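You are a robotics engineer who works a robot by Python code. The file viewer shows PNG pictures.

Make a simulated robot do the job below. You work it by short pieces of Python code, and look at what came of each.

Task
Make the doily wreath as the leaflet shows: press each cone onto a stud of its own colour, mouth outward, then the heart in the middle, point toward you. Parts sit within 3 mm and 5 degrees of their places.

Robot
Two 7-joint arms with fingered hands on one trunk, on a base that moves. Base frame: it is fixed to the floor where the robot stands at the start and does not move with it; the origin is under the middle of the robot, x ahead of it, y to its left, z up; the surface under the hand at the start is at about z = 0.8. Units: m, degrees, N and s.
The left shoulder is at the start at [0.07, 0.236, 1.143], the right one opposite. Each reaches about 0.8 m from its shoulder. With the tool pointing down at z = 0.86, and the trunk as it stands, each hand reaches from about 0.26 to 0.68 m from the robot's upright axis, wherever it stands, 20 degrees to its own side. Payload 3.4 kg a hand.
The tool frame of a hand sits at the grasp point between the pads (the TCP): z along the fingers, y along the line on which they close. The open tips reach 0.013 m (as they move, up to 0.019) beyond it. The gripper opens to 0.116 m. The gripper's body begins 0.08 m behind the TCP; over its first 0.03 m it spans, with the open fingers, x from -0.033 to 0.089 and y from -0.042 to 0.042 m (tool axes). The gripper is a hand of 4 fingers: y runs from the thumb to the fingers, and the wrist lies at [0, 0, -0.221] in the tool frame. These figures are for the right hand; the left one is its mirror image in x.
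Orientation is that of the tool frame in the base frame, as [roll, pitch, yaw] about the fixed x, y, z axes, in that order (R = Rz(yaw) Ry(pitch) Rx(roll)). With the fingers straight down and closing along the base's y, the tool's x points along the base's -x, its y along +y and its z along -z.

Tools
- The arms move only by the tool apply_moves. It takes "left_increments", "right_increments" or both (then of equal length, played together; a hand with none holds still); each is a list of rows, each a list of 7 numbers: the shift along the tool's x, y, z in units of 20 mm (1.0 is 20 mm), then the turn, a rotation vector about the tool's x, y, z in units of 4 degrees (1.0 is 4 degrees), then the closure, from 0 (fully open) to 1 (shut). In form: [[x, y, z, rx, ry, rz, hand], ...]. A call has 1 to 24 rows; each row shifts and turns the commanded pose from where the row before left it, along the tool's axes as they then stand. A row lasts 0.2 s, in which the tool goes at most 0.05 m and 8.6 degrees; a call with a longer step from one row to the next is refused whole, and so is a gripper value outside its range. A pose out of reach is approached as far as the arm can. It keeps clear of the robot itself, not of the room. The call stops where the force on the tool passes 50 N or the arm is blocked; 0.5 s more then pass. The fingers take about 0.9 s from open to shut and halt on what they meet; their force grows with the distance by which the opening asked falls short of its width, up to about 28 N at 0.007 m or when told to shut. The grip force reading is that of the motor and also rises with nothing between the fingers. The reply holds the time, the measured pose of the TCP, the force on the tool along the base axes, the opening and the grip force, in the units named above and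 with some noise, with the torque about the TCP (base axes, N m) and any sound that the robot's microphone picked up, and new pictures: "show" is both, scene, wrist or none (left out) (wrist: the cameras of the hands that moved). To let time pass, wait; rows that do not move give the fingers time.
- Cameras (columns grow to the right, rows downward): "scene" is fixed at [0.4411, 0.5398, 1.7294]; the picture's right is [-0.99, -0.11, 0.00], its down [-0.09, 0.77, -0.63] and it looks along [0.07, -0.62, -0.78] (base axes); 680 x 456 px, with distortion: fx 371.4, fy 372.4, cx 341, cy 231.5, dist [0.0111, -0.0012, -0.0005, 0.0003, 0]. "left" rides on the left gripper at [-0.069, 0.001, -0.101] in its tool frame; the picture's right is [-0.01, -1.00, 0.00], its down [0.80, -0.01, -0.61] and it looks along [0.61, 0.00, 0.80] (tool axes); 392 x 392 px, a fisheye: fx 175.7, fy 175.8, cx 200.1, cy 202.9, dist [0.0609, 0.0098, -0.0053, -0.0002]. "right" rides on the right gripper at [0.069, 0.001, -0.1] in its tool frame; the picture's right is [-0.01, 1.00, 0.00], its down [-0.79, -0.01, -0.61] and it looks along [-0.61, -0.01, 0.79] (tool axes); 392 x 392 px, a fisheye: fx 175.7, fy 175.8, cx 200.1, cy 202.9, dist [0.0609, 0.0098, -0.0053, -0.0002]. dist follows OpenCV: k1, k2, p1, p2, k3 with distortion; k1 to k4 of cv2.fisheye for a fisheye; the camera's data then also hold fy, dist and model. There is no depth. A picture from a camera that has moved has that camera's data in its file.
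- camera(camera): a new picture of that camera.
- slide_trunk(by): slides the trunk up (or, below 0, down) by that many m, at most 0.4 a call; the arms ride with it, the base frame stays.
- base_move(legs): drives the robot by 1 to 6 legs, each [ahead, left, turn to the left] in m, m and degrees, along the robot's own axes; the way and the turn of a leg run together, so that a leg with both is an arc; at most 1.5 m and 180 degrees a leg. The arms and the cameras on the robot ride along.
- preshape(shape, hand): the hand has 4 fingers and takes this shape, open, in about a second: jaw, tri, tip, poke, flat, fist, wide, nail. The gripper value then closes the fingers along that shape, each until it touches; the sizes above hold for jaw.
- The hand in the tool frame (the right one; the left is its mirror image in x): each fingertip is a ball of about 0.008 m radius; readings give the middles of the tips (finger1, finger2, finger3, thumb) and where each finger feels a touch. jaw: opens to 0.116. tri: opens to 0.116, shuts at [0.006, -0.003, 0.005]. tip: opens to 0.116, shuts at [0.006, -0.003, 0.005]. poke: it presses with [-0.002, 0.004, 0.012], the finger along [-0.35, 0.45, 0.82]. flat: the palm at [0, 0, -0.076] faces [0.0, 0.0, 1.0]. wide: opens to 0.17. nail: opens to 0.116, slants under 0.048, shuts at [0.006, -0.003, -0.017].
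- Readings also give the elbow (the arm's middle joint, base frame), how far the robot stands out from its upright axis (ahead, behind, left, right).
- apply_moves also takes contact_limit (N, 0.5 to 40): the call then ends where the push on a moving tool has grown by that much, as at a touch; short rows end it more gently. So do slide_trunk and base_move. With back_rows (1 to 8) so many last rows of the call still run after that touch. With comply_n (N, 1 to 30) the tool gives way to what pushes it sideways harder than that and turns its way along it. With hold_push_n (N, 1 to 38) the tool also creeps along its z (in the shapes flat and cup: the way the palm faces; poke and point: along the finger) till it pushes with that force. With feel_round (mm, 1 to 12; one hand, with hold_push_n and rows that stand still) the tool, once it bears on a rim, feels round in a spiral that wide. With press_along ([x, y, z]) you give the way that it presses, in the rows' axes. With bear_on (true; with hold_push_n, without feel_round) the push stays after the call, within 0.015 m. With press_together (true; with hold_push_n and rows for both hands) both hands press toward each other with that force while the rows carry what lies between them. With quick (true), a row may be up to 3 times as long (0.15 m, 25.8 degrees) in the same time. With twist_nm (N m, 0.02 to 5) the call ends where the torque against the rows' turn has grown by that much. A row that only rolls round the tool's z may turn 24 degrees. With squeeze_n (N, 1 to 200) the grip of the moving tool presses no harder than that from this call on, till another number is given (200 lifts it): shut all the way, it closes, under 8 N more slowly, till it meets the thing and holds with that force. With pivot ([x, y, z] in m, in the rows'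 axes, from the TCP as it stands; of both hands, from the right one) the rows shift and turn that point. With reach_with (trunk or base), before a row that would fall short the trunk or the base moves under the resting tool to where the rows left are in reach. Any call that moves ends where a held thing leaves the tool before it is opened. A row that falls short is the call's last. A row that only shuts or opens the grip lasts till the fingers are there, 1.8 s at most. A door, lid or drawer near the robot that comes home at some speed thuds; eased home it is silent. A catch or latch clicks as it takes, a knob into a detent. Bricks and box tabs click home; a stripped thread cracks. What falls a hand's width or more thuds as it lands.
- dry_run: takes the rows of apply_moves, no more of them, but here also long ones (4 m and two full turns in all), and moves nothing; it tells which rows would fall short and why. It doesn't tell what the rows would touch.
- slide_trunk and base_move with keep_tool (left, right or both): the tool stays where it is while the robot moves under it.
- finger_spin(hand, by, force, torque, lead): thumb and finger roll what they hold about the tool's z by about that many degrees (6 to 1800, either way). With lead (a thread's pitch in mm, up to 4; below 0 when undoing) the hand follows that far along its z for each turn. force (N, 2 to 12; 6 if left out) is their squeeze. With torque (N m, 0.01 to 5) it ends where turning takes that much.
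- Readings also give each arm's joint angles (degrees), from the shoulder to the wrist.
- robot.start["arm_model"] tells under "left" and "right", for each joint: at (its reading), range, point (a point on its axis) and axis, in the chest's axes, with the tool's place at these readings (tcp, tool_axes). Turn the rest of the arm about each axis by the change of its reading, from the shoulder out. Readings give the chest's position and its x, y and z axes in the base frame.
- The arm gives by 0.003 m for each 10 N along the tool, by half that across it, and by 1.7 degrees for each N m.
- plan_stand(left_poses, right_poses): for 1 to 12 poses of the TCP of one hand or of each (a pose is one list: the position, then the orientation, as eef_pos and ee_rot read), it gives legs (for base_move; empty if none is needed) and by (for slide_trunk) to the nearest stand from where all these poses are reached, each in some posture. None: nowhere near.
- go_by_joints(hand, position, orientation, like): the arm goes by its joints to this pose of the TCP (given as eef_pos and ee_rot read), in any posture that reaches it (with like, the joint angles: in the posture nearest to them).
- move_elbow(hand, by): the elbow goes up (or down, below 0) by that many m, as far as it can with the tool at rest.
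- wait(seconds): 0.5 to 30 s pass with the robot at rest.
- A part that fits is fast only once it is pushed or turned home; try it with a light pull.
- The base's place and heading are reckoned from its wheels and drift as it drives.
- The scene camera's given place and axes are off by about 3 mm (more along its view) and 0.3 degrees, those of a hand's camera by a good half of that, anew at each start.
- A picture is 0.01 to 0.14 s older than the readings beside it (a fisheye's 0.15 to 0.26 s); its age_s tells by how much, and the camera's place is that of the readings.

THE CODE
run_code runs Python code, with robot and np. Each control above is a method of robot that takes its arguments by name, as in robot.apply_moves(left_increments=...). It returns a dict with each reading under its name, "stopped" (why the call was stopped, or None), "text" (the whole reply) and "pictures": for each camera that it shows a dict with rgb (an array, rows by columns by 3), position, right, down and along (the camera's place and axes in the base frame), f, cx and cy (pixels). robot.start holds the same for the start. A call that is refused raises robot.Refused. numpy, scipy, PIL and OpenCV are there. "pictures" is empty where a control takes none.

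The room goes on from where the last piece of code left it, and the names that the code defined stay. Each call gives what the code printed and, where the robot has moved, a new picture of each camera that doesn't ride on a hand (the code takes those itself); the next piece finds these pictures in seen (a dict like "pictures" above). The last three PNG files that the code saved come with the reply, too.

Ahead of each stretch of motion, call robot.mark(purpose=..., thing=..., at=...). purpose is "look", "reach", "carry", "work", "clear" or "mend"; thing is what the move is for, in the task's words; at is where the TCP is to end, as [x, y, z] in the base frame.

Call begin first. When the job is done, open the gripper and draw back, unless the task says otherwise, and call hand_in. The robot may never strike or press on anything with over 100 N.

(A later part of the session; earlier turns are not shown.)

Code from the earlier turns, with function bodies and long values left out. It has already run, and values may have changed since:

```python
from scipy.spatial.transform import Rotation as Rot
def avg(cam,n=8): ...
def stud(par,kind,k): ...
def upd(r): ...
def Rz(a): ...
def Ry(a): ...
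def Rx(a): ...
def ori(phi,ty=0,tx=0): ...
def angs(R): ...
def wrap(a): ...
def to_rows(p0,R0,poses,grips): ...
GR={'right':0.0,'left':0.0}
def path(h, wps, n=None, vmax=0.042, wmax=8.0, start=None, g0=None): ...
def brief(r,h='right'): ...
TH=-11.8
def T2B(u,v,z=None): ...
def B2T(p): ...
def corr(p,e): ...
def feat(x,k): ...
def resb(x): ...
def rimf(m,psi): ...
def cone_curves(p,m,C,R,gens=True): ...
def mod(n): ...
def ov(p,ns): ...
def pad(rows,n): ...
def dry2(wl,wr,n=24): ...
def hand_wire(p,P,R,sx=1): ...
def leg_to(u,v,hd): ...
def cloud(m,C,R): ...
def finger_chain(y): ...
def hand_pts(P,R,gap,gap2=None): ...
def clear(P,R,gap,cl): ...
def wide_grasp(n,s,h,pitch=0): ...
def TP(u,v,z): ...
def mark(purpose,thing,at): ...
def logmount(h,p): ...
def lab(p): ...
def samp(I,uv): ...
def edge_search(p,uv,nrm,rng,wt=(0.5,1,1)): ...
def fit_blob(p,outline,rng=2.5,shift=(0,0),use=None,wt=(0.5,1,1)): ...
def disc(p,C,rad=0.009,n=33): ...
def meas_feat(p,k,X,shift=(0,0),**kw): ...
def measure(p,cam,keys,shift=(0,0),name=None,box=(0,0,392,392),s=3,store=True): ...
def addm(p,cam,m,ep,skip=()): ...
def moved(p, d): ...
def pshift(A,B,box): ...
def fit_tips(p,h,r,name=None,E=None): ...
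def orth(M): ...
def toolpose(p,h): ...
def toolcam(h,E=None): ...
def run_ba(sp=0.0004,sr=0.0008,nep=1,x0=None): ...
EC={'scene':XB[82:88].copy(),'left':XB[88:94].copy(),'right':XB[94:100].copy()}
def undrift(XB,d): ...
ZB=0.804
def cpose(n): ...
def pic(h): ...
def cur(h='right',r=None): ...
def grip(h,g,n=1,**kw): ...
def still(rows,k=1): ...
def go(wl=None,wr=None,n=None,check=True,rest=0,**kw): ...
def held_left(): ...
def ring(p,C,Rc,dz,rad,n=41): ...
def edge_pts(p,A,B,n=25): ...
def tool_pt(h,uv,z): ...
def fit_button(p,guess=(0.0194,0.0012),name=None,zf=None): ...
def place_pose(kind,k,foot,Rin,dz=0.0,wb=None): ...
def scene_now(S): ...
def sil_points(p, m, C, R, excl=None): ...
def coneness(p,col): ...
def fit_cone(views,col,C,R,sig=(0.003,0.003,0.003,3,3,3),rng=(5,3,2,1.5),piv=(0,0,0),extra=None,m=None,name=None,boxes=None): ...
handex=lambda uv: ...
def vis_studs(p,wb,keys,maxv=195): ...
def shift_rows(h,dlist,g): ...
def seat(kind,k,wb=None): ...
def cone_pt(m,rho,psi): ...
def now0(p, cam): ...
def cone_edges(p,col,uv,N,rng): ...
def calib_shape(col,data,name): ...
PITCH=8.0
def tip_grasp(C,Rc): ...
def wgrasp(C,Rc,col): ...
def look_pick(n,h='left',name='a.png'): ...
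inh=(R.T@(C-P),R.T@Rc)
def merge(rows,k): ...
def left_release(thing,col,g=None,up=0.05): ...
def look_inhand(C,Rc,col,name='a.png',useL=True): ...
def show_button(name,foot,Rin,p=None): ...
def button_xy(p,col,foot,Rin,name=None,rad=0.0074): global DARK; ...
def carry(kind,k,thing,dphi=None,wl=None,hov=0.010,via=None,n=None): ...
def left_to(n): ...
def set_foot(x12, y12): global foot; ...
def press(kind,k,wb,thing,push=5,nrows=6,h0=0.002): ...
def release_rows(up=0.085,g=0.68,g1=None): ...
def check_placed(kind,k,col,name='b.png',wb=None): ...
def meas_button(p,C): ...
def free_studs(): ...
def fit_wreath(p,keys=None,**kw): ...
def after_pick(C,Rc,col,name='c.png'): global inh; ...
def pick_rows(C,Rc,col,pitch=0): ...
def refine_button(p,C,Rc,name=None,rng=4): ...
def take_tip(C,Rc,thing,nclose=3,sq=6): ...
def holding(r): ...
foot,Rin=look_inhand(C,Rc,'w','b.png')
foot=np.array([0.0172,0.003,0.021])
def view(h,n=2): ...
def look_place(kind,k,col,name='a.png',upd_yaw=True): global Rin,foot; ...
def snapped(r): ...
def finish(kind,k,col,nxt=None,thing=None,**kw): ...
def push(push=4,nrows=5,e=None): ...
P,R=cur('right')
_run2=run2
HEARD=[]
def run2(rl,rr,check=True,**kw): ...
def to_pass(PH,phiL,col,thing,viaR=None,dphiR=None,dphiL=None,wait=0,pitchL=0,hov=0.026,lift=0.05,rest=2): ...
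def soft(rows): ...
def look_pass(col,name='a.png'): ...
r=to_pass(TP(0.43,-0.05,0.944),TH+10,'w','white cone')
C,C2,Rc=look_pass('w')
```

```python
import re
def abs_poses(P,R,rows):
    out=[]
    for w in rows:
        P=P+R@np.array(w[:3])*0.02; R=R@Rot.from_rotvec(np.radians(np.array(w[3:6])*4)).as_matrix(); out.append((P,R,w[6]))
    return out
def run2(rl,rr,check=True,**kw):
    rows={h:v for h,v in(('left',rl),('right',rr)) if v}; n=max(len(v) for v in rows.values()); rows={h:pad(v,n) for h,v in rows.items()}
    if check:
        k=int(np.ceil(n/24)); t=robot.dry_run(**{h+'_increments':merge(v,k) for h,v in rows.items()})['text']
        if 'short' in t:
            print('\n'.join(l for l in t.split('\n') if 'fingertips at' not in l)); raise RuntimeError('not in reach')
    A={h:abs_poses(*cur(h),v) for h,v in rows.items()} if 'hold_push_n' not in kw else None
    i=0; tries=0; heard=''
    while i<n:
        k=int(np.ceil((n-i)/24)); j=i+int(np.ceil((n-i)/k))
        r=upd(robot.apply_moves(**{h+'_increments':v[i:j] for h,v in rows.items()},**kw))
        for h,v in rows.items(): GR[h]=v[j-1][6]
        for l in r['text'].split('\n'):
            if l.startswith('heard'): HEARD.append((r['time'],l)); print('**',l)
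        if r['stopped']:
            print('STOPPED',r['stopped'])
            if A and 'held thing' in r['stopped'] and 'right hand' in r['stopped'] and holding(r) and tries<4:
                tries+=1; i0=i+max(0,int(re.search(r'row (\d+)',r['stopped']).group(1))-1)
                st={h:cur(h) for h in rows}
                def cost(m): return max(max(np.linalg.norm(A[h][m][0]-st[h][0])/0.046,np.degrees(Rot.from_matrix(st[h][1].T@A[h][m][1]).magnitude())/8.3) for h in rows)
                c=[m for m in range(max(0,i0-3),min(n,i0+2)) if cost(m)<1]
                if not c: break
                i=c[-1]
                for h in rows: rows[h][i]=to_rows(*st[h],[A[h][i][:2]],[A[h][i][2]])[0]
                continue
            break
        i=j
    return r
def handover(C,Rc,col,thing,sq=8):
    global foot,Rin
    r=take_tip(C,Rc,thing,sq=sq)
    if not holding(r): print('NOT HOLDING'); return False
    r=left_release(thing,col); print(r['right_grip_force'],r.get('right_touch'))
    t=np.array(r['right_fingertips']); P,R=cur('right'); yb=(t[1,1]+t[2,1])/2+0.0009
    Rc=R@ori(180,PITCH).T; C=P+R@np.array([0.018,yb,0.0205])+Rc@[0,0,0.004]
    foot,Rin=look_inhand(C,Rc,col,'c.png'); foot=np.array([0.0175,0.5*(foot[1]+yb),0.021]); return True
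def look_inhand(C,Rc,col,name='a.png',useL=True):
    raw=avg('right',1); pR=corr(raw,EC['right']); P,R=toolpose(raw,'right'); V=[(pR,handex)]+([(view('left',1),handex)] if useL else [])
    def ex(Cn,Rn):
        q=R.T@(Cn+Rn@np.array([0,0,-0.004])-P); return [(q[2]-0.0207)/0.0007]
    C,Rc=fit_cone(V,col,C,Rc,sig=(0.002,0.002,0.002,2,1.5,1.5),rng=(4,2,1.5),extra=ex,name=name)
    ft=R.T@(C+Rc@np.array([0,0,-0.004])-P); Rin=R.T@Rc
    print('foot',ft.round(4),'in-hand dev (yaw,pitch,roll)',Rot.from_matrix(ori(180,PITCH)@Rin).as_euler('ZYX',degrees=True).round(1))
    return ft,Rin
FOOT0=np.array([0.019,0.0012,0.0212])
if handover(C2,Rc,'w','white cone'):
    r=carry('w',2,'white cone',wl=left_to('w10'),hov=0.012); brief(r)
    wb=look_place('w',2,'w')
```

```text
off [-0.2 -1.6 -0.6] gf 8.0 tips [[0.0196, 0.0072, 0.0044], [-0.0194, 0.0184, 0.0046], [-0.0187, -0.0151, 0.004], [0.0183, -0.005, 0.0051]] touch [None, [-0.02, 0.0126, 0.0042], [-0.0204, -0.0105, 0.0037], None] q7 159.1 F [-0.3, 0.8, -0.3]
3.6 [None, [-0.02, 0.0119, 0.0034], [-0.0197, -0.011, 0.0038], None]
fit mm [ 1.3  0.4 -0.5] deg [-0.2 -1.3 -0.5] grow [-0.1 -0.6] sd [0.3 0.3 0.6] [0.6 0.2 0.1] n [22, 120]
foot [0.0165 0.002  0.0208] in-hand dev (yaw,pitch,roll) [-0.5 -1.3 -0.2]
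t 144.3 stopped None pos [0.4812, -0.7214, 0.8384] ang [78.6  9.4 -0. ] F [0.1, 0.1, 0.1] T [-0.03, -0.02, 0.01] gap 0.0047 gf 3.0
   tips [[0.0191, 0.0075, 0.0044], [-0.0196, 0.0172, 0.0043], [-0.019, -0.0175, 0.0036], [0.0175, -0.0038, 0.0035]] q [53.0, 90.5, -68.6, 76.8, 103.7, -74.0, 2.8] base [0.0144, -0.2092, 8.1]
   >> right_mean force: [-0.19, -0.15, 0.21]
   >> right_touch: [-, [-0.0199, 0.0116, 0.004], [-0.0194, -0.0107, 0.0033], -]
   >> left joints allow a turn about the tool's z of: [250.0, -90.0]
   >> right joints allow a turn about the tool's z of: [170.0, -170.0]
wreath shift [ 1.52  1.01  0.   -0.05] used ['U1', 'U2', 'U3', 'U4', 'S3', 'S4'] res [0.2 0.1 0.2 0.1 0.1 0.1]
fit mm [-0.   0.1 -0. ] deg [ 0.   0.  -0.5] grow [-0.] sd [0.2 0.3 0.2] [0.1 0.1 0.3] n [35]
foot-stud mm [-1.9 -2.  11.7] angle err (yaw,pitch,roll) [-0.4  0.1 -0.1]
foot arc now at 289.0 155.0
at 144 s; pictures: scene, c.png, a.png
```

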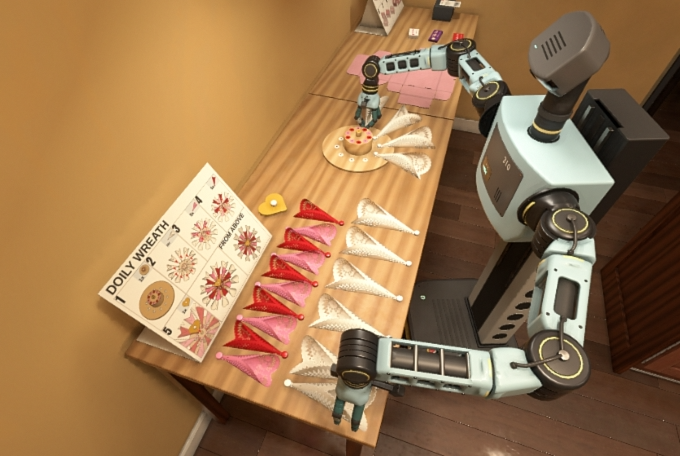

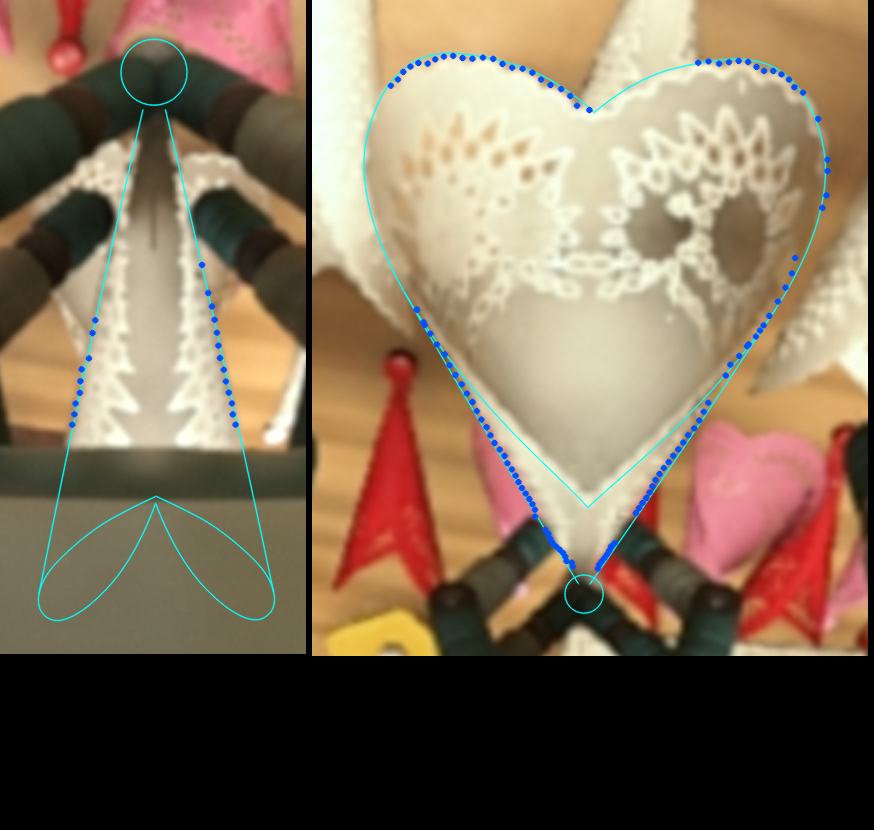

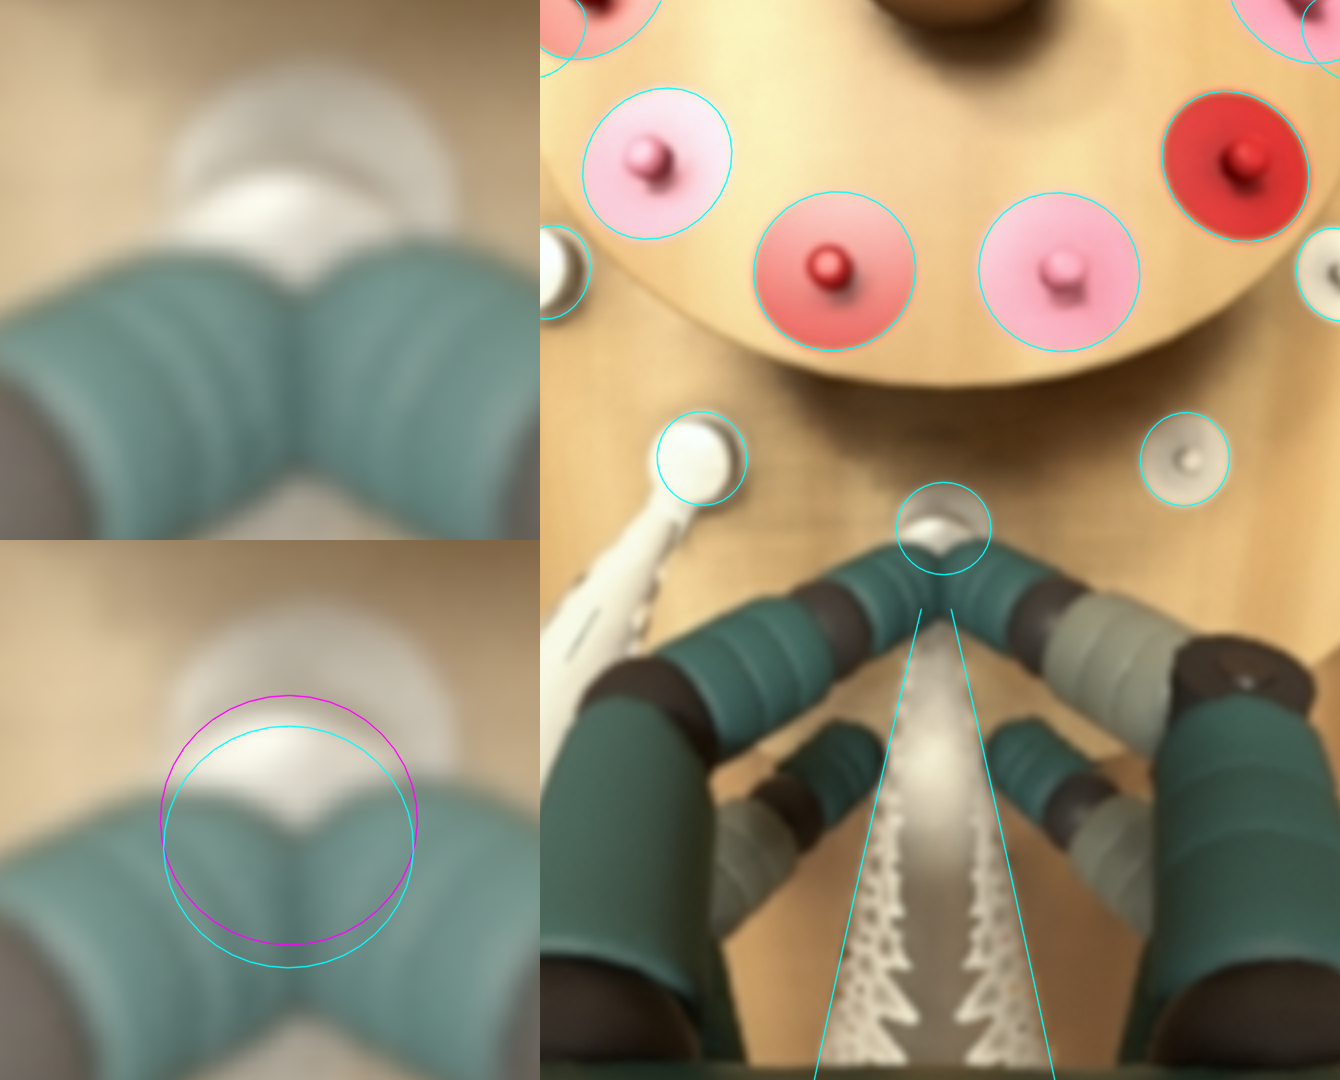

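```python
def press(kind,k,wb,thing,force=6.5,nrows=5,h0=0.002):
    Pp,Rp=place_pose(kind,k,foot,Rin,h0,wb); P,R=cur('right')
    mark('carry',thing,Pp-[0,0,h0])
    mid=Pp.copy(); mid[2]=Pp[2]+0.35*(P[2]-Pp[2])
    rows=to_rows(P,R,[(0.8*mid+0.2*P,Rp),(0.35*mid+0.65*Pp,Rp),(Pp,Rp)],[1.0]*3)
    n0=len(HEARD); r=run2(None,rows,check=False)
    raw=avg('right',1); P,R=toolpose(raw,'right'); w2=fit_wreath(corr(raw,EC['right']),wb=wb,maxv=140,rng0=4); e=stud(w2,kind,k)-(P+R@foot); print('before press: stud-foot',(e*1e3).round(1),'F',r['right_contact_force'])
    if len(HEARD)>n0: return True,w2
    if np.hypot(e[0],e[1])>0.003: print('too far off'); return False,w2
    mark('work',thing,P+e)
    r=push(force,nrows,e)
    return any('snap' in h[1] for h in HEARD[n0:]),w2
set_foot(281,140)
ok,wb=press('w',2,wb,'white cone')
if ok:
    finish('w',2,'w','w10')
    r=to_pass(TP(0.43,-0.05,0.944),TH+10,'w','white cone'); brief(r); print(r['right_elbow'],r['left_elbow'],r['left_joint angles'])
    import shutil; shutil.copy('b.png','c.png')
    C,C2,Rc=look_pass('w')
```

```text
foot [0.0185 0.0014 0.021 ]
wreath shift [ 0.21 -0.57 -0.83  0.05] used ['U1', 'U2', 'U3', 'U4', 'S3', 'S4'] res [0.2 0.1 0.2 0.2 0.2 0.3]
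before press: stud-foot [-0.4 -0.8 -4.2] F [1.3, 0.4, -0.8]
** heard: snap
['right_contact_force: [-1.7, 1.2, 7.2]', 'right_mean force: [-1.19, 0.17, 6.29]', 'right_touch: [-, [-0.0205, 0.012, 0.0041], [-0.0201, -0.0106, 0.003], -]', 'heard: snap']
fit mm [0.2 1.9 0.3] deg [ 0.1 -0.1 -0.5] grow [-0.5] sd [0.3 0.3 0.8] [0.3 0.2 0.1] n [130]
t 149.1 elbows [0.1746, -0.7004, 1.1486] [0.1348, 0.2995, 1.1193] q7 8.8 79.4
wreath shift [-0.74 -0.98  0.56 -0.06] used ['U0', 'U1', 'U2', 'U3', 'U4', 'U5', 'U6', 'U9', 'S3', 'S4', 'S5'] res [0.1 0.  0.1 0.1 0.1 0.  0.1 0.2 0.  0.1 0.3]
button off seat mm (radial, side) [ 0.  -0.1]
fit mm [ 0.9 -0.4  0.2] deg [-0.  -0.9  0.7] grow [0.4] sd [0.4 0.3 0.3] [0.4 0.3 0.2] n [136]
fit mm [ 2.7  9.  -0.6] deg [ 0.2  0.  -3.3] grow [-0.8] sd [0.3 0.4 0.7] [0.5 0.2 0.1] n [116]
in left [0.1636 0.0082 0.0455] gf 5.1 [[-0.0195, 0.0448, 0.0009], [0.0162, 0.037, 0.0049], [0.0171, -0.0394, 0.0041], [-0.0204, -0.0497, -0.0006]]
t 154.4 stopped None pos [0.555, -0.1482, 0.9388] ang [-5.   7.8 -0.1] F [-0.1, -0.7, 0.4] T [-0.06, 0.04, -0.01] gap 0.0365 gf 0.0
   tips [[0.0192, 0.0261, 0.0049], [-0.0184, 0.0251, 0.006], [-0.0195, -0.0248, 0.0033], [0.0185, -0.0264, 0.0051]] q [77.6, 9.5, -69.1, 74.6, 64.7, -102.1, 162.2] base [0.0144, -0.2092, 8.1]
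   >> right_mean force: [-0.01, -0.17, -0.08]
   >> left joints allow a turn about the tool's z of: [330.0, -10.0]
   >> right joints allow a turn about the tool's z of: [10.0, -330.0]
[0.3878, -0.4125, 1.0921] [0.2999, 0.1479, 1.1383] [88.7, 21.8, -83.8, 105.5, -89.7, 95.6, 163.4]
fit mm [-0.1 -0.3 -0.1] deg [ 0.5 -0.1  0.5] grow [-0.3] sd [0.4 0.1 0.7] [0.5 0.2 0.1] n [121]
button shift px [1.2 0.2 0.9] e 0.33 mm [0.1 1.  0. ]
cone angles [175.4  -0.1   1.2]
at 154 s; pictures: scene, c.png, a.png, b.png
```

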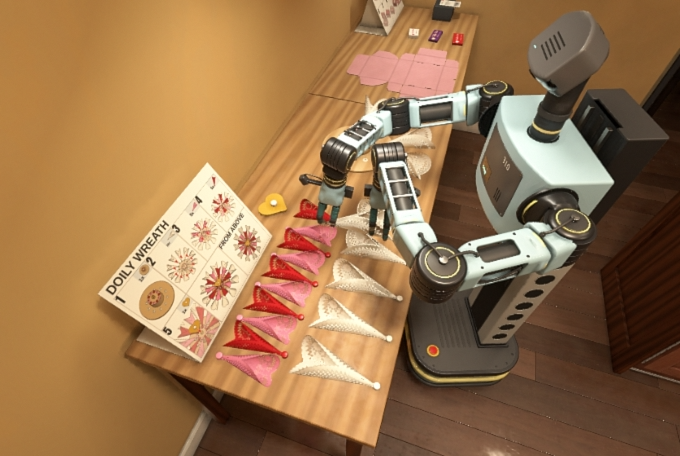

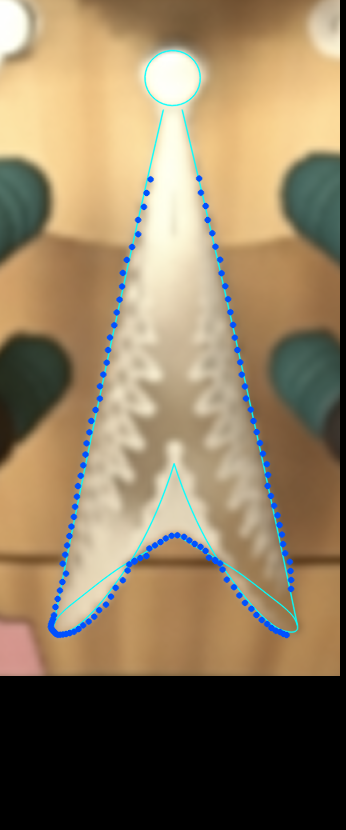

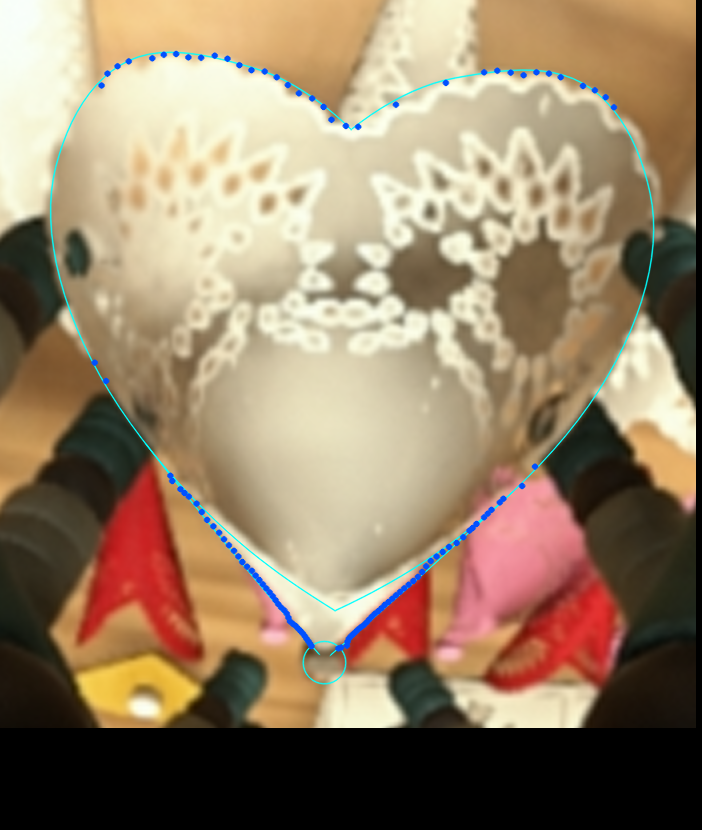

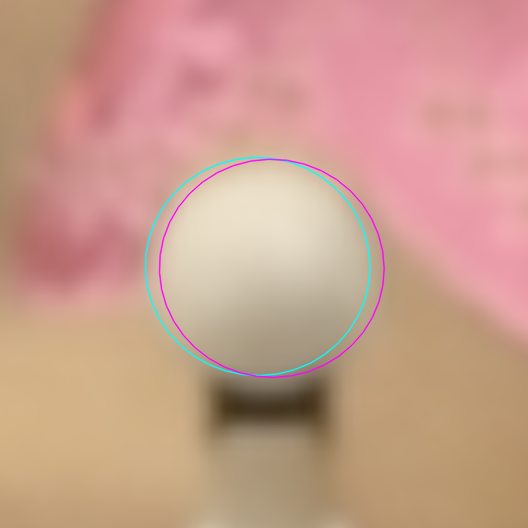

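```python
if handover(C2,Rc,'w','white cone'):
    wl=[(TP(0.45,0.33,0.99),(TH-180,0,0),0.15,wrap(TH-180-angs(cur('left')[1])[0]+190)-190)]
    print(wl[0][3])
    r=carry('w',3,'white cone',wl=wl,hov=0.012,n=22); brief(r); print(r['left_joint angles'])
    wb=look_place('w',3,'w')
```

```text
off [-0.4  1.3  0.6] gf 8.0 tips [[0.0192, 0.0071, 0.0042], [-0.0191, 0.0155, 0.0043], [-0.0193, -0.0178, 0.0039], [0.0174, -0.0095, 0.0039]] touch [[0.0191, 0.006, 0.0135], [-0.02, 0.0097, 0.0035], [-0.0209, -0.0125, 0.004], [0.0184, -0.009, 0.0118]] q7 162.2 F [0.9, 0.1, -0.8]
8.0 [None, [-0.02, 0.0103, 0.0038], [-0.0198, -0.0127, 0.0039], None]
fit mm [ 0.  0. -0.] deg [-0.2 -2.4 -0.2] grow [-0.3  0.1] sd [0.3 0.3 0.6] [0.6 0.2 0.2] n [22, 121]
foot [ 0.0178 -0.0003  0.0205] in-hand dev (yaw,pitch,roll) [-0.2 -2.4 -0.2]
-189.81213153769014
t 167.3 stopped None pos [0.5492, -0.714, 0.8342] ang [114.4  10.8  -0.4] F [-0.2, -0.4, 1.3] T [-0.01, 0.02, 0.01] gap 0.0098 gf 8.0
   tips [[0.0188, 0.0037, 0.002], [-0.0191, 0.0155, 0.0043], [-0.0193, -0.0178, 0.0039], [0.0188, -0.0087, 0.0025]] q [60.6, 65.3, -58.5, 45.1, 87.1, -91.1, -39.5] base [0.0144, -0.2092, 8.1]
   >> right_mean force: [-0.11, -0.2, -0.03]
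   >> right_touch: [-, [-0.0199, 0.0088, 0.0029], [-0.0204, -0.0132, 0.0034], -]
   >> left joints allow a turn about the tool's z of: [80.0, -260.0]
   >> right joints allow a turn about the tool's z of: [210.0, -130.0]
[89.5, 52.8, -75.4, 73.2, -94.6, 103.4, -89.9]
wreath shift [ 1.35  0.79  0.67 -0.09] used ['U2', 'U3', 'U4', 'U5', 'S4', 'S5'] res [0.2 0.1 0.1 0.1 0.1 0.1]
fit mm [-0.  -0.1 -0. ] deg [ 0.   0.  -0.6] grow [0.7] sd [0.2 0.3 0.2] [0.1 0.1 0.3] n [32]
foot-stud mm [ 0.8 -1.3  8.8] angle err (yaw,pitch,roll) [-0.4  0.4  0.2]
foot arc now at 256.0 155.0
at 167 s; pictures: scene, c.png, a.png
```

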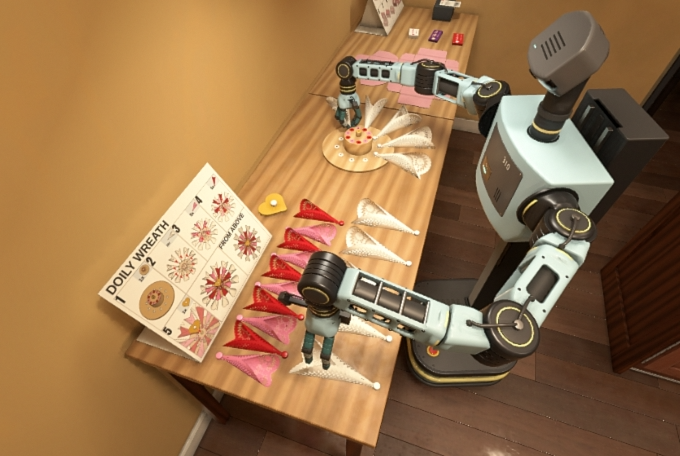

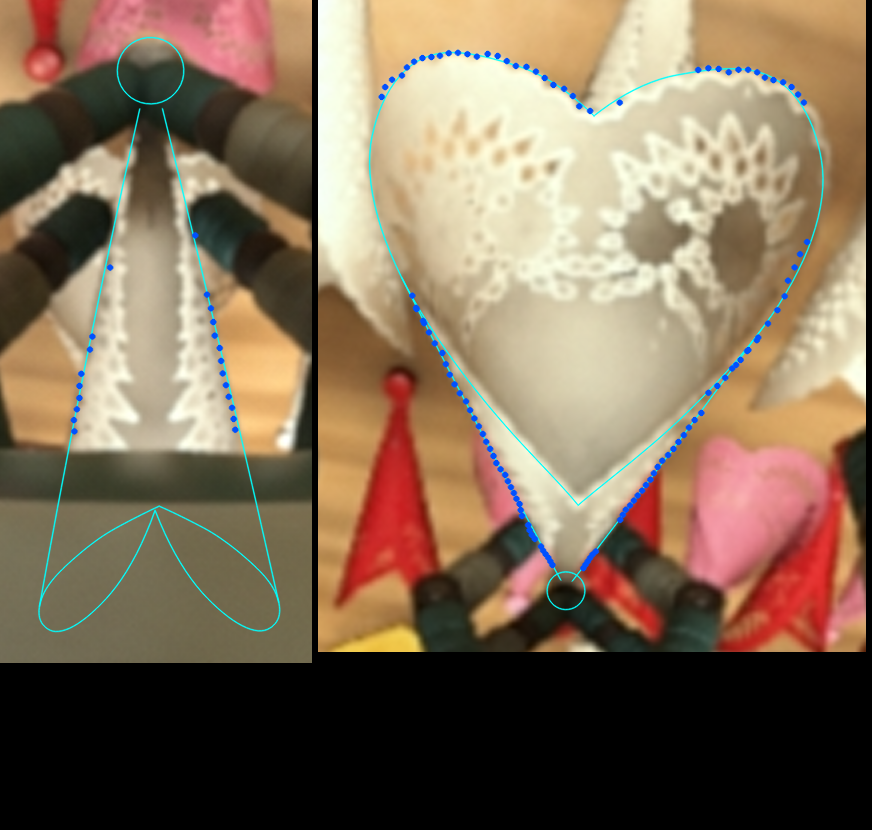

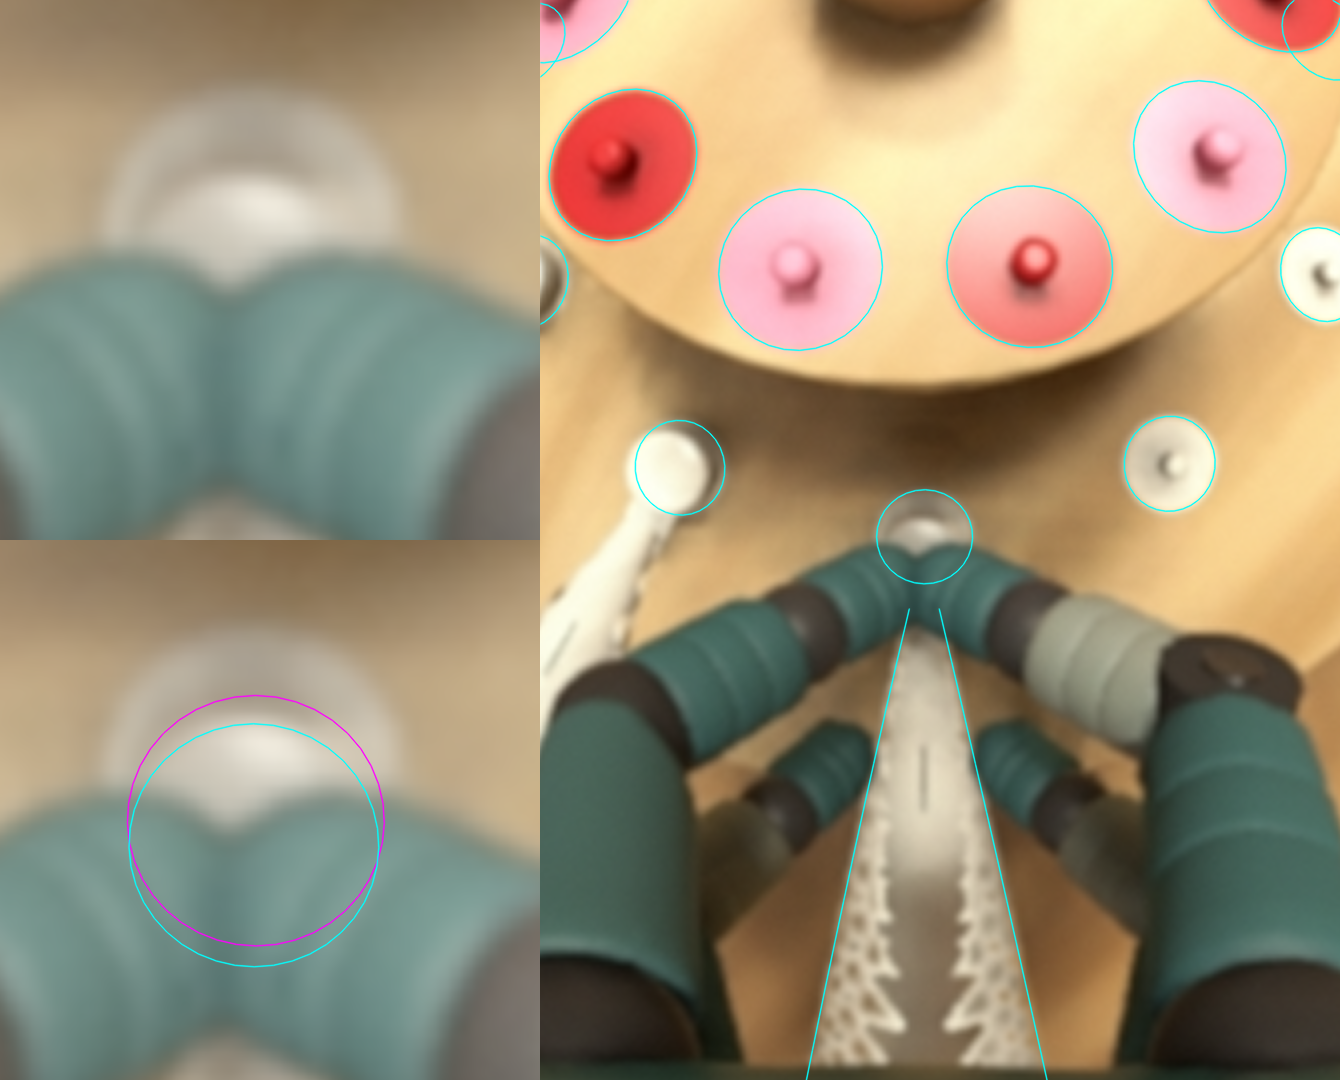

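```python
set_foot(251,144)
ok,wb=press('w',3,wb,'white cone')
def to_direct(n,thing,dphi=None,wl=None,zc=0.925,hov=0.028):
    Pt,Rt=tip_grasp(*cpose(n)); P,R=cur('right'); a0=angs(R); a1=angs(Rt)
    dR=wrap(a1[0]-a0[0]) if dphi is None else wrap(a1[0]-a0[0]-dphi)+dphi
    dv=P-Pt; dv[2]=0; L=np.linalg.norm(dv); dv/=L
    q1=P-dv*0.07; q1[2]=max(zc,P[2]+0.005); q2=Pt+dv*0.05; q2[2]=min(zc,0.91)
    W=[(q1,[a0[0]+0.2*dR,a0[1],0],0.68,0.2*dR),(q2,[a1[0]-0.04*dR,a1[1],0],0.68,0.76*dR),(Pt+[0,0,hov],a1,0.68,0.04*dR)]
    rr=soft(path('right',W,start=(P,R))[0]); rl=path('left',wl,n=max(len(rr),len(path('left',wl)[0])))[0] if wl else None
    mark('reach',thing,Pt); r=run2(still(rl,2) if rl else None,still(rr,2))
    p=view('right',3); C,Rc=fit_cone([(p,handex)],n[0],*cpose(n),sig=(0.002,0.002,0.0005,0.3,0.3,1.5),rng=(4,2,1.5),name='a.png')
    C[2]=ZB; C2=refine_button(p,C,Rc,'c.png'); dr=C2-p['position']; C2=p['position']+dr*(ZB-p['position'][2])/dr[2]
    print('vs map',(Rc.T@(C2-cpose(n)[0])*1e3).round(1),'q',r['right_joint angles'],r['right_elbow'])
    return C2,Rz(np.degrees(np.arctan2(Rc[1,0],Rc[0,0])))
if ok:
    finish('w',3,'w',None,'white cone')
    C,Rc=to_direct('w1','white cone')
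```

```text
foot [ 0.0182 -0.0005  0.021 ]
wreath shift [ 0.17 -0.76 -1.66  0.01] used ['U2', 'U3', 'U4', 'U5', 'S4', 'S5'] res [0.2 0.1 0.3 0.  0.1 0.2]
before press: stud-foot [-0.  -0.6 -3.9] F [0.1, 0.0, -0.4]
** heard: snap
['right_contact_force: [-0.6, -0.2, 8.3]', 'right_mean force: [-0.92, 0.32, 5.54]', 'right_touch: [-, [-0.0202, 0.0096, 0.0025], [-0.0208, -0.0134, 0.0043], -]', 'heard: snap']
t 171.3 elbows [0.2562, -0.6691, 1.1142] [0.2065, 0.2603, 1.147] q7 -31.3 -89.9
wreath shift [-0.65  0.54  1.63 -0.05] used ['U0', 'U1', 'U2', 'U3', 'U4', 'U5', 'U6', 'U7', 'S4', 'S5', 'S6'] res [0.2 0.1 0.1 0.1 0.2 0.1 0.1 0.2 0.3 0.3 0.2]
button off seat mm (radial, side) [0.6 0. ]
fit mm [0.9 0.  0.3] deg [-0.5 -1.5  0.1] grow [0.7] sd [0.4 0.3 0.3] [0.4 0.2 0.2] n [150]
fit mm [-0.7  0.6 -0. ] deg [-0.   0.   0.3] grow [-0.1] sd [1.5 0.4 0.5] [0.3 0.3 0.2] n [53]
button shift px [1.2 1.  0.3] e 0.08 mm [0.9 1.  0.2]
vs map [0.2 1.7 0. ] q [62.3, 35.3, -80.0, 129.1, 75.7, -95.7, 21.2] [0.3498, -0.5336, 1.0317]
at 176 s; pictures: scene, b.png, a.png, c.png
```

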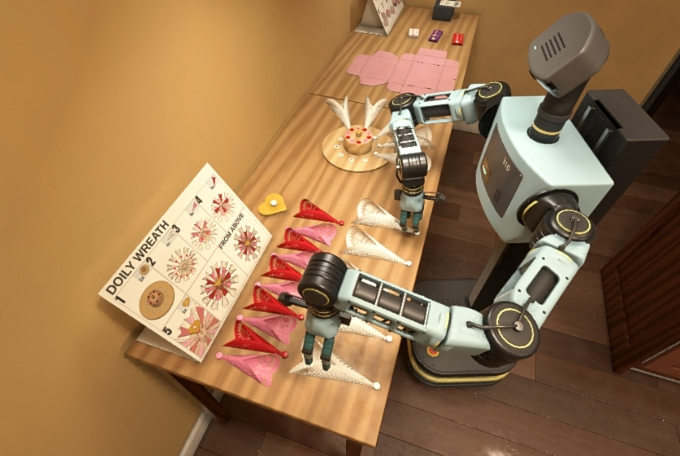

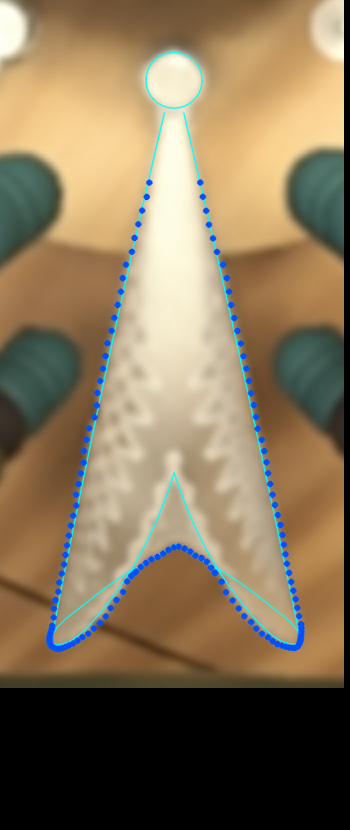

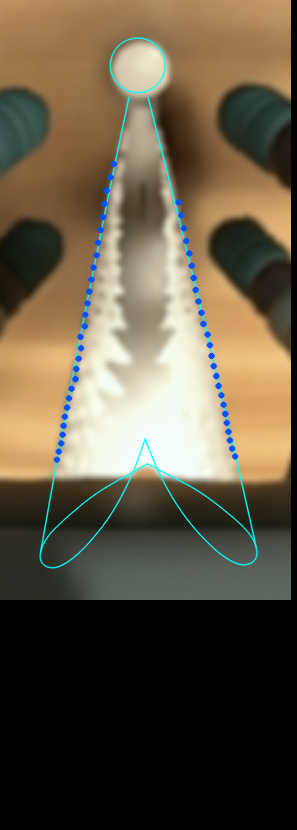

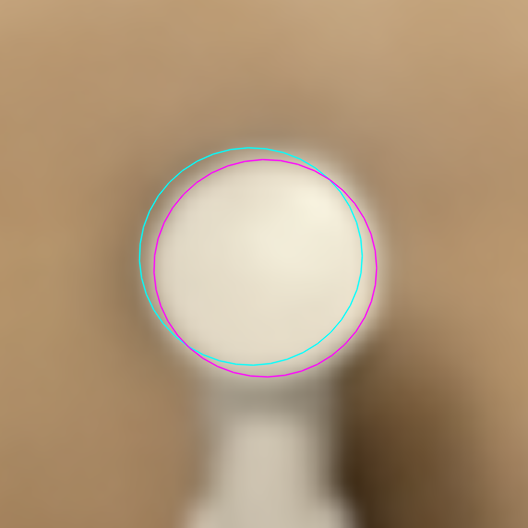

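```python
def take_tip(C,Rc,thing,nclose=3,sq=8):
    Pt,Rt=tip_grasp(C,Rc); mark('reach',thing,Pt)
    rows=soft(path('right',[(Pt+[0,0,0.001],angs(Rt),0.70)],n=3)[0])
    r=run2(None,rows,contact_limit=None) if False else run2(None,rows)
    P,R=cur('right'); e=R.T@(Pt-P); print('residual',(e*1e3).round(1),'F',r['right_contact_force'])
    rows=[[*map(float,e/0.02*0.8),0,0,0,0.72]]+[[0,0,0,0,0,0,1.0]]*nclose
    r=run2(None,rows,check=False,squeeze_n=sq)
    P,R=cur('right'); print('off',(R.T@(P-Pt)*1e3).round(1),'gf',r['right_grip_force'],'tips',r['right_fingertips'],'touch',r.get('right_touch'),'q7',r['right_joint angles'][6],'F',r['right_contact_force'])
    return r
def direct(C,Rc,col,thing):
    global foot,Rin
    r=take_tip(C,Rc,thing)
    if not holding(r): print('NOT HOLDING'); return False
    t=np.array(r['right_fingertips']); P,R=cur('right'); yb=(t[1,1]+t[2,1])/2+0.0009
    Rin=R.T@Rc@Ry(-0.5); foot=np.array([0.018,yb,(R.T@(C-[0,0,0.004]-P))[2]+0.0003]); print('foot',foot.round(4)); return True
def lift_via(zc=0.93):
    P,R=cur('right'); return [(P+[0,0,0.02],0.0),(P+[0,0,0.075]+TP(0.004,-0.006,0),0.02)]
if direct(C,Rc,'w','white cone'):
    via=lift_via()+[(TP(0.45,-0.27,0.932),0.5)]
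    r=carry('w',8,'white cone',dphi=126,hov=0.012,via=via); brief(r); print(r['right_elbow'])
    wb=look_place('w',8,'w')
```

```text
residual [0.5 0.2 2.1] F [0.9, 0.5, 0.2]
off [ 0.2 -0.8 -1.3] gf 5.5 tips [[0.0187, 0.0073, 0.0043], [-0.0189, 0.0179, 0.0042], [-0.0189, -0.0167, 0.0035], [0.0185, -0.0049, 0.0047]] touch [None, [-0.0203, 0.0114, 0.0042], [-0.02, -0.012, 0.0041], None] q7 18.8 F [0.1, 0.9, 1.7]
foot [0.018  0.0015 0.0229]
STOPPED stopped in row 9 (right hand): the held thing left the tool; the commanded pose is now the measured one
STOPPED stopped in row 3 (right hand): the held thing left the tool; the commanded pose is now the measured one
t 187.4 stopped None pos [0.4635, -0.5261, 0.8407] ang [-66.    8.7  -0.2] F [0.2, 1.1, -0.3] T [-0.01, -0.02, 0.0] gap 0.0063 gf 3.3
   tips [[0.019, 0.0068, 0.0038], [-0.0195, 0.0174, 0.0041], [-0.0189, -0.0176, 0.0042], [0.0176, -0.0054, 0.0041]] q [65.3, 81.9, -78.9, 118.4, 72.5, -83.2, -157.6] base [0.0144, -0.2092, 8.1]
   >> right_touch: [-, [-0.0201, 0.0119, 0.0043], [-0.0203, -0.0108, 0.0036], -]
   >> right joints allow a turn about the tool's z of: [330.0, -10.0]
[0.2199, -0.6867, 1.1192]
wreath shift [-0.46 -1.78 -0.06 -0.01] used ['U0', 'U7', 'U8', 'U9', 'S6', 'S7'] res [0.1 0.1 0.1 0.  0.1 0.1]
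fit mm [ 0.  -0.2  0. ] deg [ 0.  -0.  -0.7] grow [-0.7] sd [0.2 0.3 0.2] [0.1 0.1 0.2] n [36]
foot-stud mm [ 0.3  1.8 12.4] angle err (yaw,pitch,roll) [-0.9 -0.1  0.2]
foot arc now at 284.0 138.0
at 187 s; pictures: scene, a.png
```

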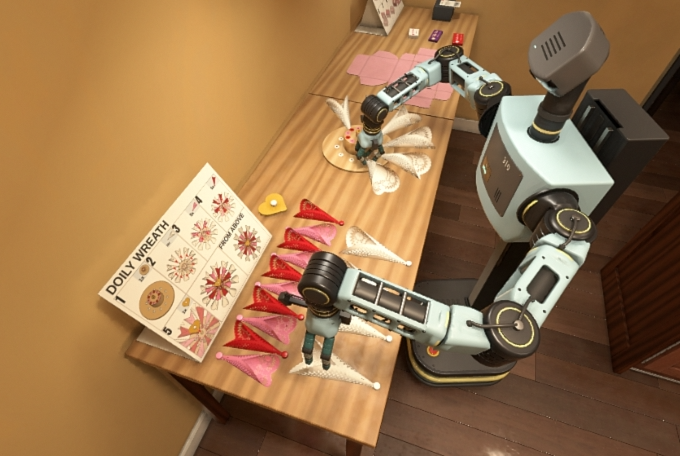

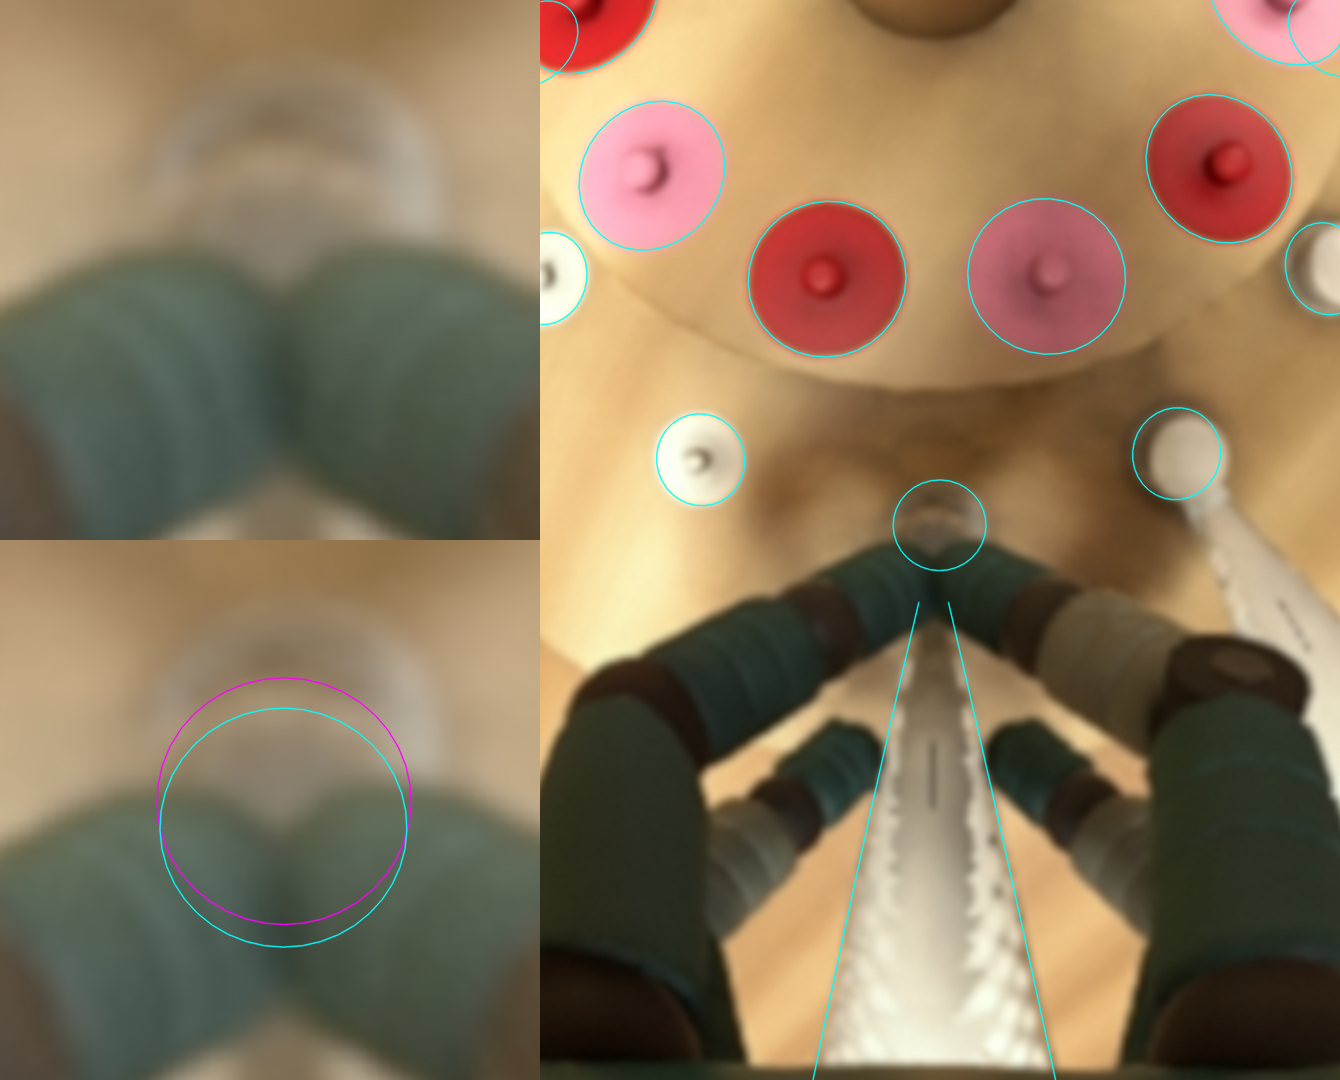

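```python
set_foot(279,146)
ok,wb=press('w',8,wb,'white cone')
if ok:
    finish('w',8,'w',None,'white cone')
    C,Rc=to_direct('w3','white cone',dphi=-126)
```

```text
foot [0.0174 0.0012 0.0229]
wreath shift [ 0.83 -0.39  0.03  0.02] used ['U0', 'U7', 'U8', 'U9', 'S6', 'S7'] res [0.  0.1 0.1 0.1 0.1 0.2]
before press: stud-foot [ 0.4  0.5 -1.3] F [0.3, -0.3, -0.5]
** heard: snap
['right_contact_force: [0.2, -2.9, 6.5]', 'right_mean force: [1.08, -2.49, 4.99]', 'right_touch: [-, [-0.02, 0.0119, 0.0043], [-0.0199, -0.0106, 0.0037], -]', 'heard: snap']
t 192.4 elbows [0.2088, -0.6925, 1.1348] [0.2076, 0.263, 1.1457] q7 -163.6 -89.9
wreath shift [-1.35  1.31  2.08 -0.01] used ['U0', 'U1', 'U2', 'U5', 'U6', 'U7', 'U8', 'U9', 'S5', 'S6', 'S7'] res [0.1 0.2 0.1 0.2 0.1 0.  0.2 0.1 0.2 0.2 0.2]
button off seat mm (radial, side) [ 0.6 -0.1]
fit mm [ 1.  -0.1  0.2] deg [ 0.3 -1.3  1. ] grow [-0.2] sd [0.4 0.3 0.3] [0.4 0.2 0.2] n [152]
fit mm [-0.8 -1.7 -0. ] deg [-0.   0.   0.3] grow [0.1] sd [1.5 0.4 0.5] [0.3 0.3 0.3] n [49]
button shift px [1.4 0.5 0.3] e 0.12 mm [0.4 1.1 0.1]
vs map [-0.3 -0.6 -0. ] q [71.7, 10.5, -87.0, 102.0, 79.8, -90.2, 21.1] [0.3792, -0.4152, 1.0563]
at 198 s; pictures: scene, b.png, a.png, c.png
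```

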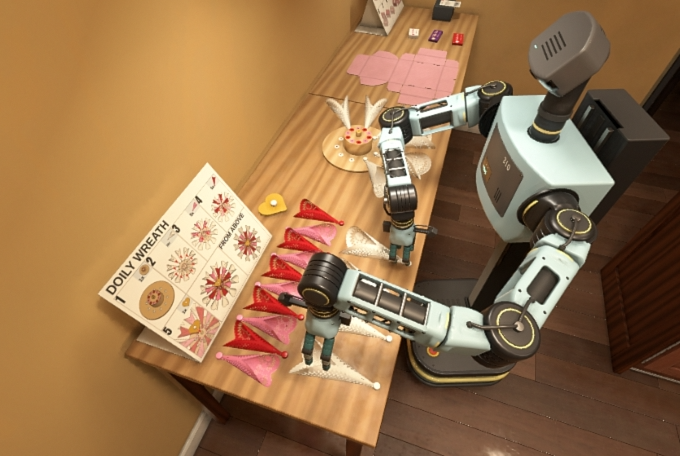

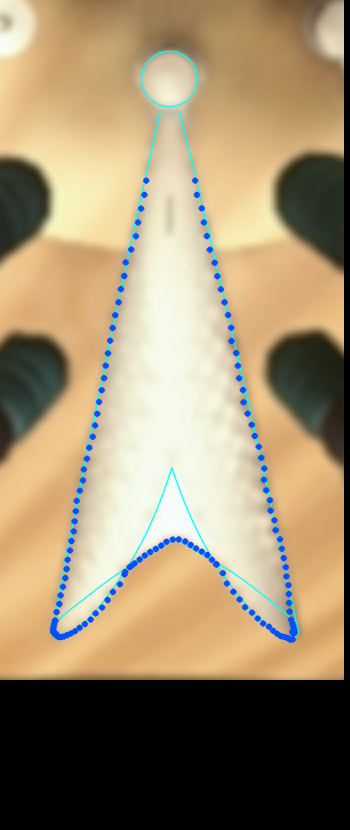

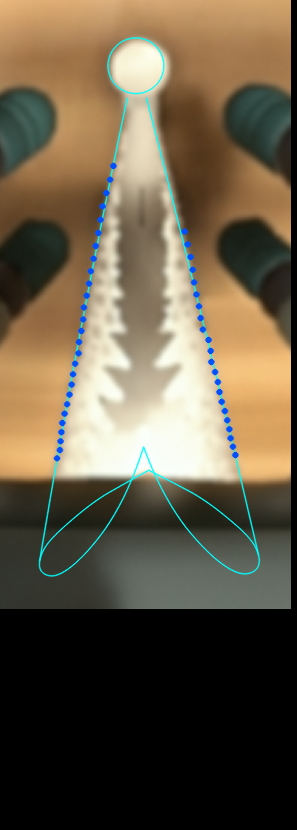

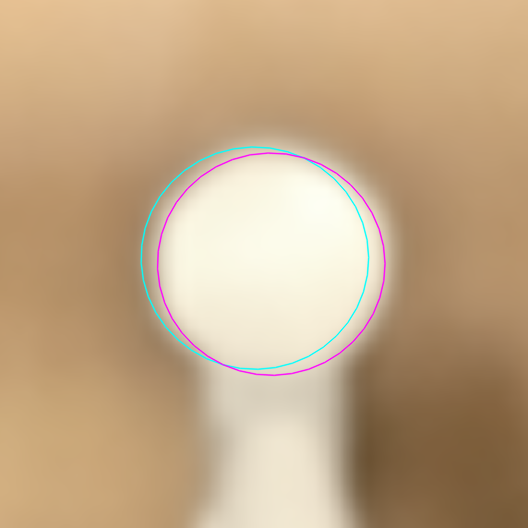

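```python
GC=0.972
_run3=run2
def run2(rl,rr,check=True,**kw):
    if rr: rr=[list(w[:6])+[min(w[6],GC)] for w in rr]
    return _run3(rl,rr,check=check,**kw)
_lp=look_place
def look_place(kind,k,col,name='a.png',wy=0.6):
    global Rin
    R0_=Rin.copy(); wb=_lp(kind,k,col,name); dy=Rot.from_matrix(R0_.T@Rin).as_euler('ZYX',degrees=True)[0]
    Rin=R0_@Rz(wy*(dy+0.45)); print('yaw correction used',round(wy*(dy+0.45),2)); return wb
if direct(C,Rc,'w','white cone'):
    via=lift_via()+[(TP(0.48,-0.22,0.932),0.55)]
    r=carry('w',7,'white cone',dphi=90,hov=0.012,via=via); brief(r); print(r['right_elbow'])
    wb=look_place('w',7,'w')
```

```text
residual [0.8 0.3 2.7] F [0.7, -0.4, 0.5]
off [ 0.6  0.4 -0.3] gf 7.5 tips [[0.0193, 0.0052, 0.001], [-0.0195, 0.0158, 0.0053], [-0.0191, -0.018, 0.0044], [0.0194, -0.007, 0.0021]] touch [None, [-0.0193, 0.01, 0.0043], [-0.0199, -0.0122, 0.0042], None] q7 20.0 F [0.3, 0.4, 0.3]
foot [ 0.018  -0.0002  0.0217]
t 214.0 stopped None pos [0.5284, -0.5198, 0.8403] ang [-101.8    8.5   -0.2] F [0.3, -0.2, 0.3] T [0.0, -0.01, 0.02] gap 0.0121 gf 7.7
   tips [[0.0185, 0.0062, 0.0014], [-0.0195, 0.0158, 0.0053], [-0.0192, -0.0174, 0.0036], [0.0194, -0.007, 0.0021]] q [70.7, 66.9, -81.0, 96.8, 76.1, -88.7, -129.7] base [0.0144, -0.2092, 8.1]
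   >> right_mean force: [-0.06, -0.19, 0.07]
   >> right_touch: [-, [-0.0195, 0.0084, 0.0045], [-0.0202, -0.0124, 0.0043], -]
   >> right joints allow a turn about the tool's z of: [300.0, -40.0]
[0.2789, -0.6505, 1.1079]
wreath shift [-0.53 -1.01  0.18 -0.04] used ['U6', 'U7', 'U8', 'U9', 'S5', 'S6'] res [0.  0.1 0.1 0.1 0.1 0.1]
fit mm [ 0.  -0.1  0. ] deg [-0.  -0.  -0.1] grow [-0.6] sd [0.2 0.3 0.2] [0.1 0.1 0.2] n [35]
foot-stud mm [ 2.3  0.8 13.5] angle err (yaw,pitch,roll) [0.1 0.2 0. ]
foot arc now at 257.0 145.0
yaw correction used 0.23
at 214 s; pictures: scene, a.png
```

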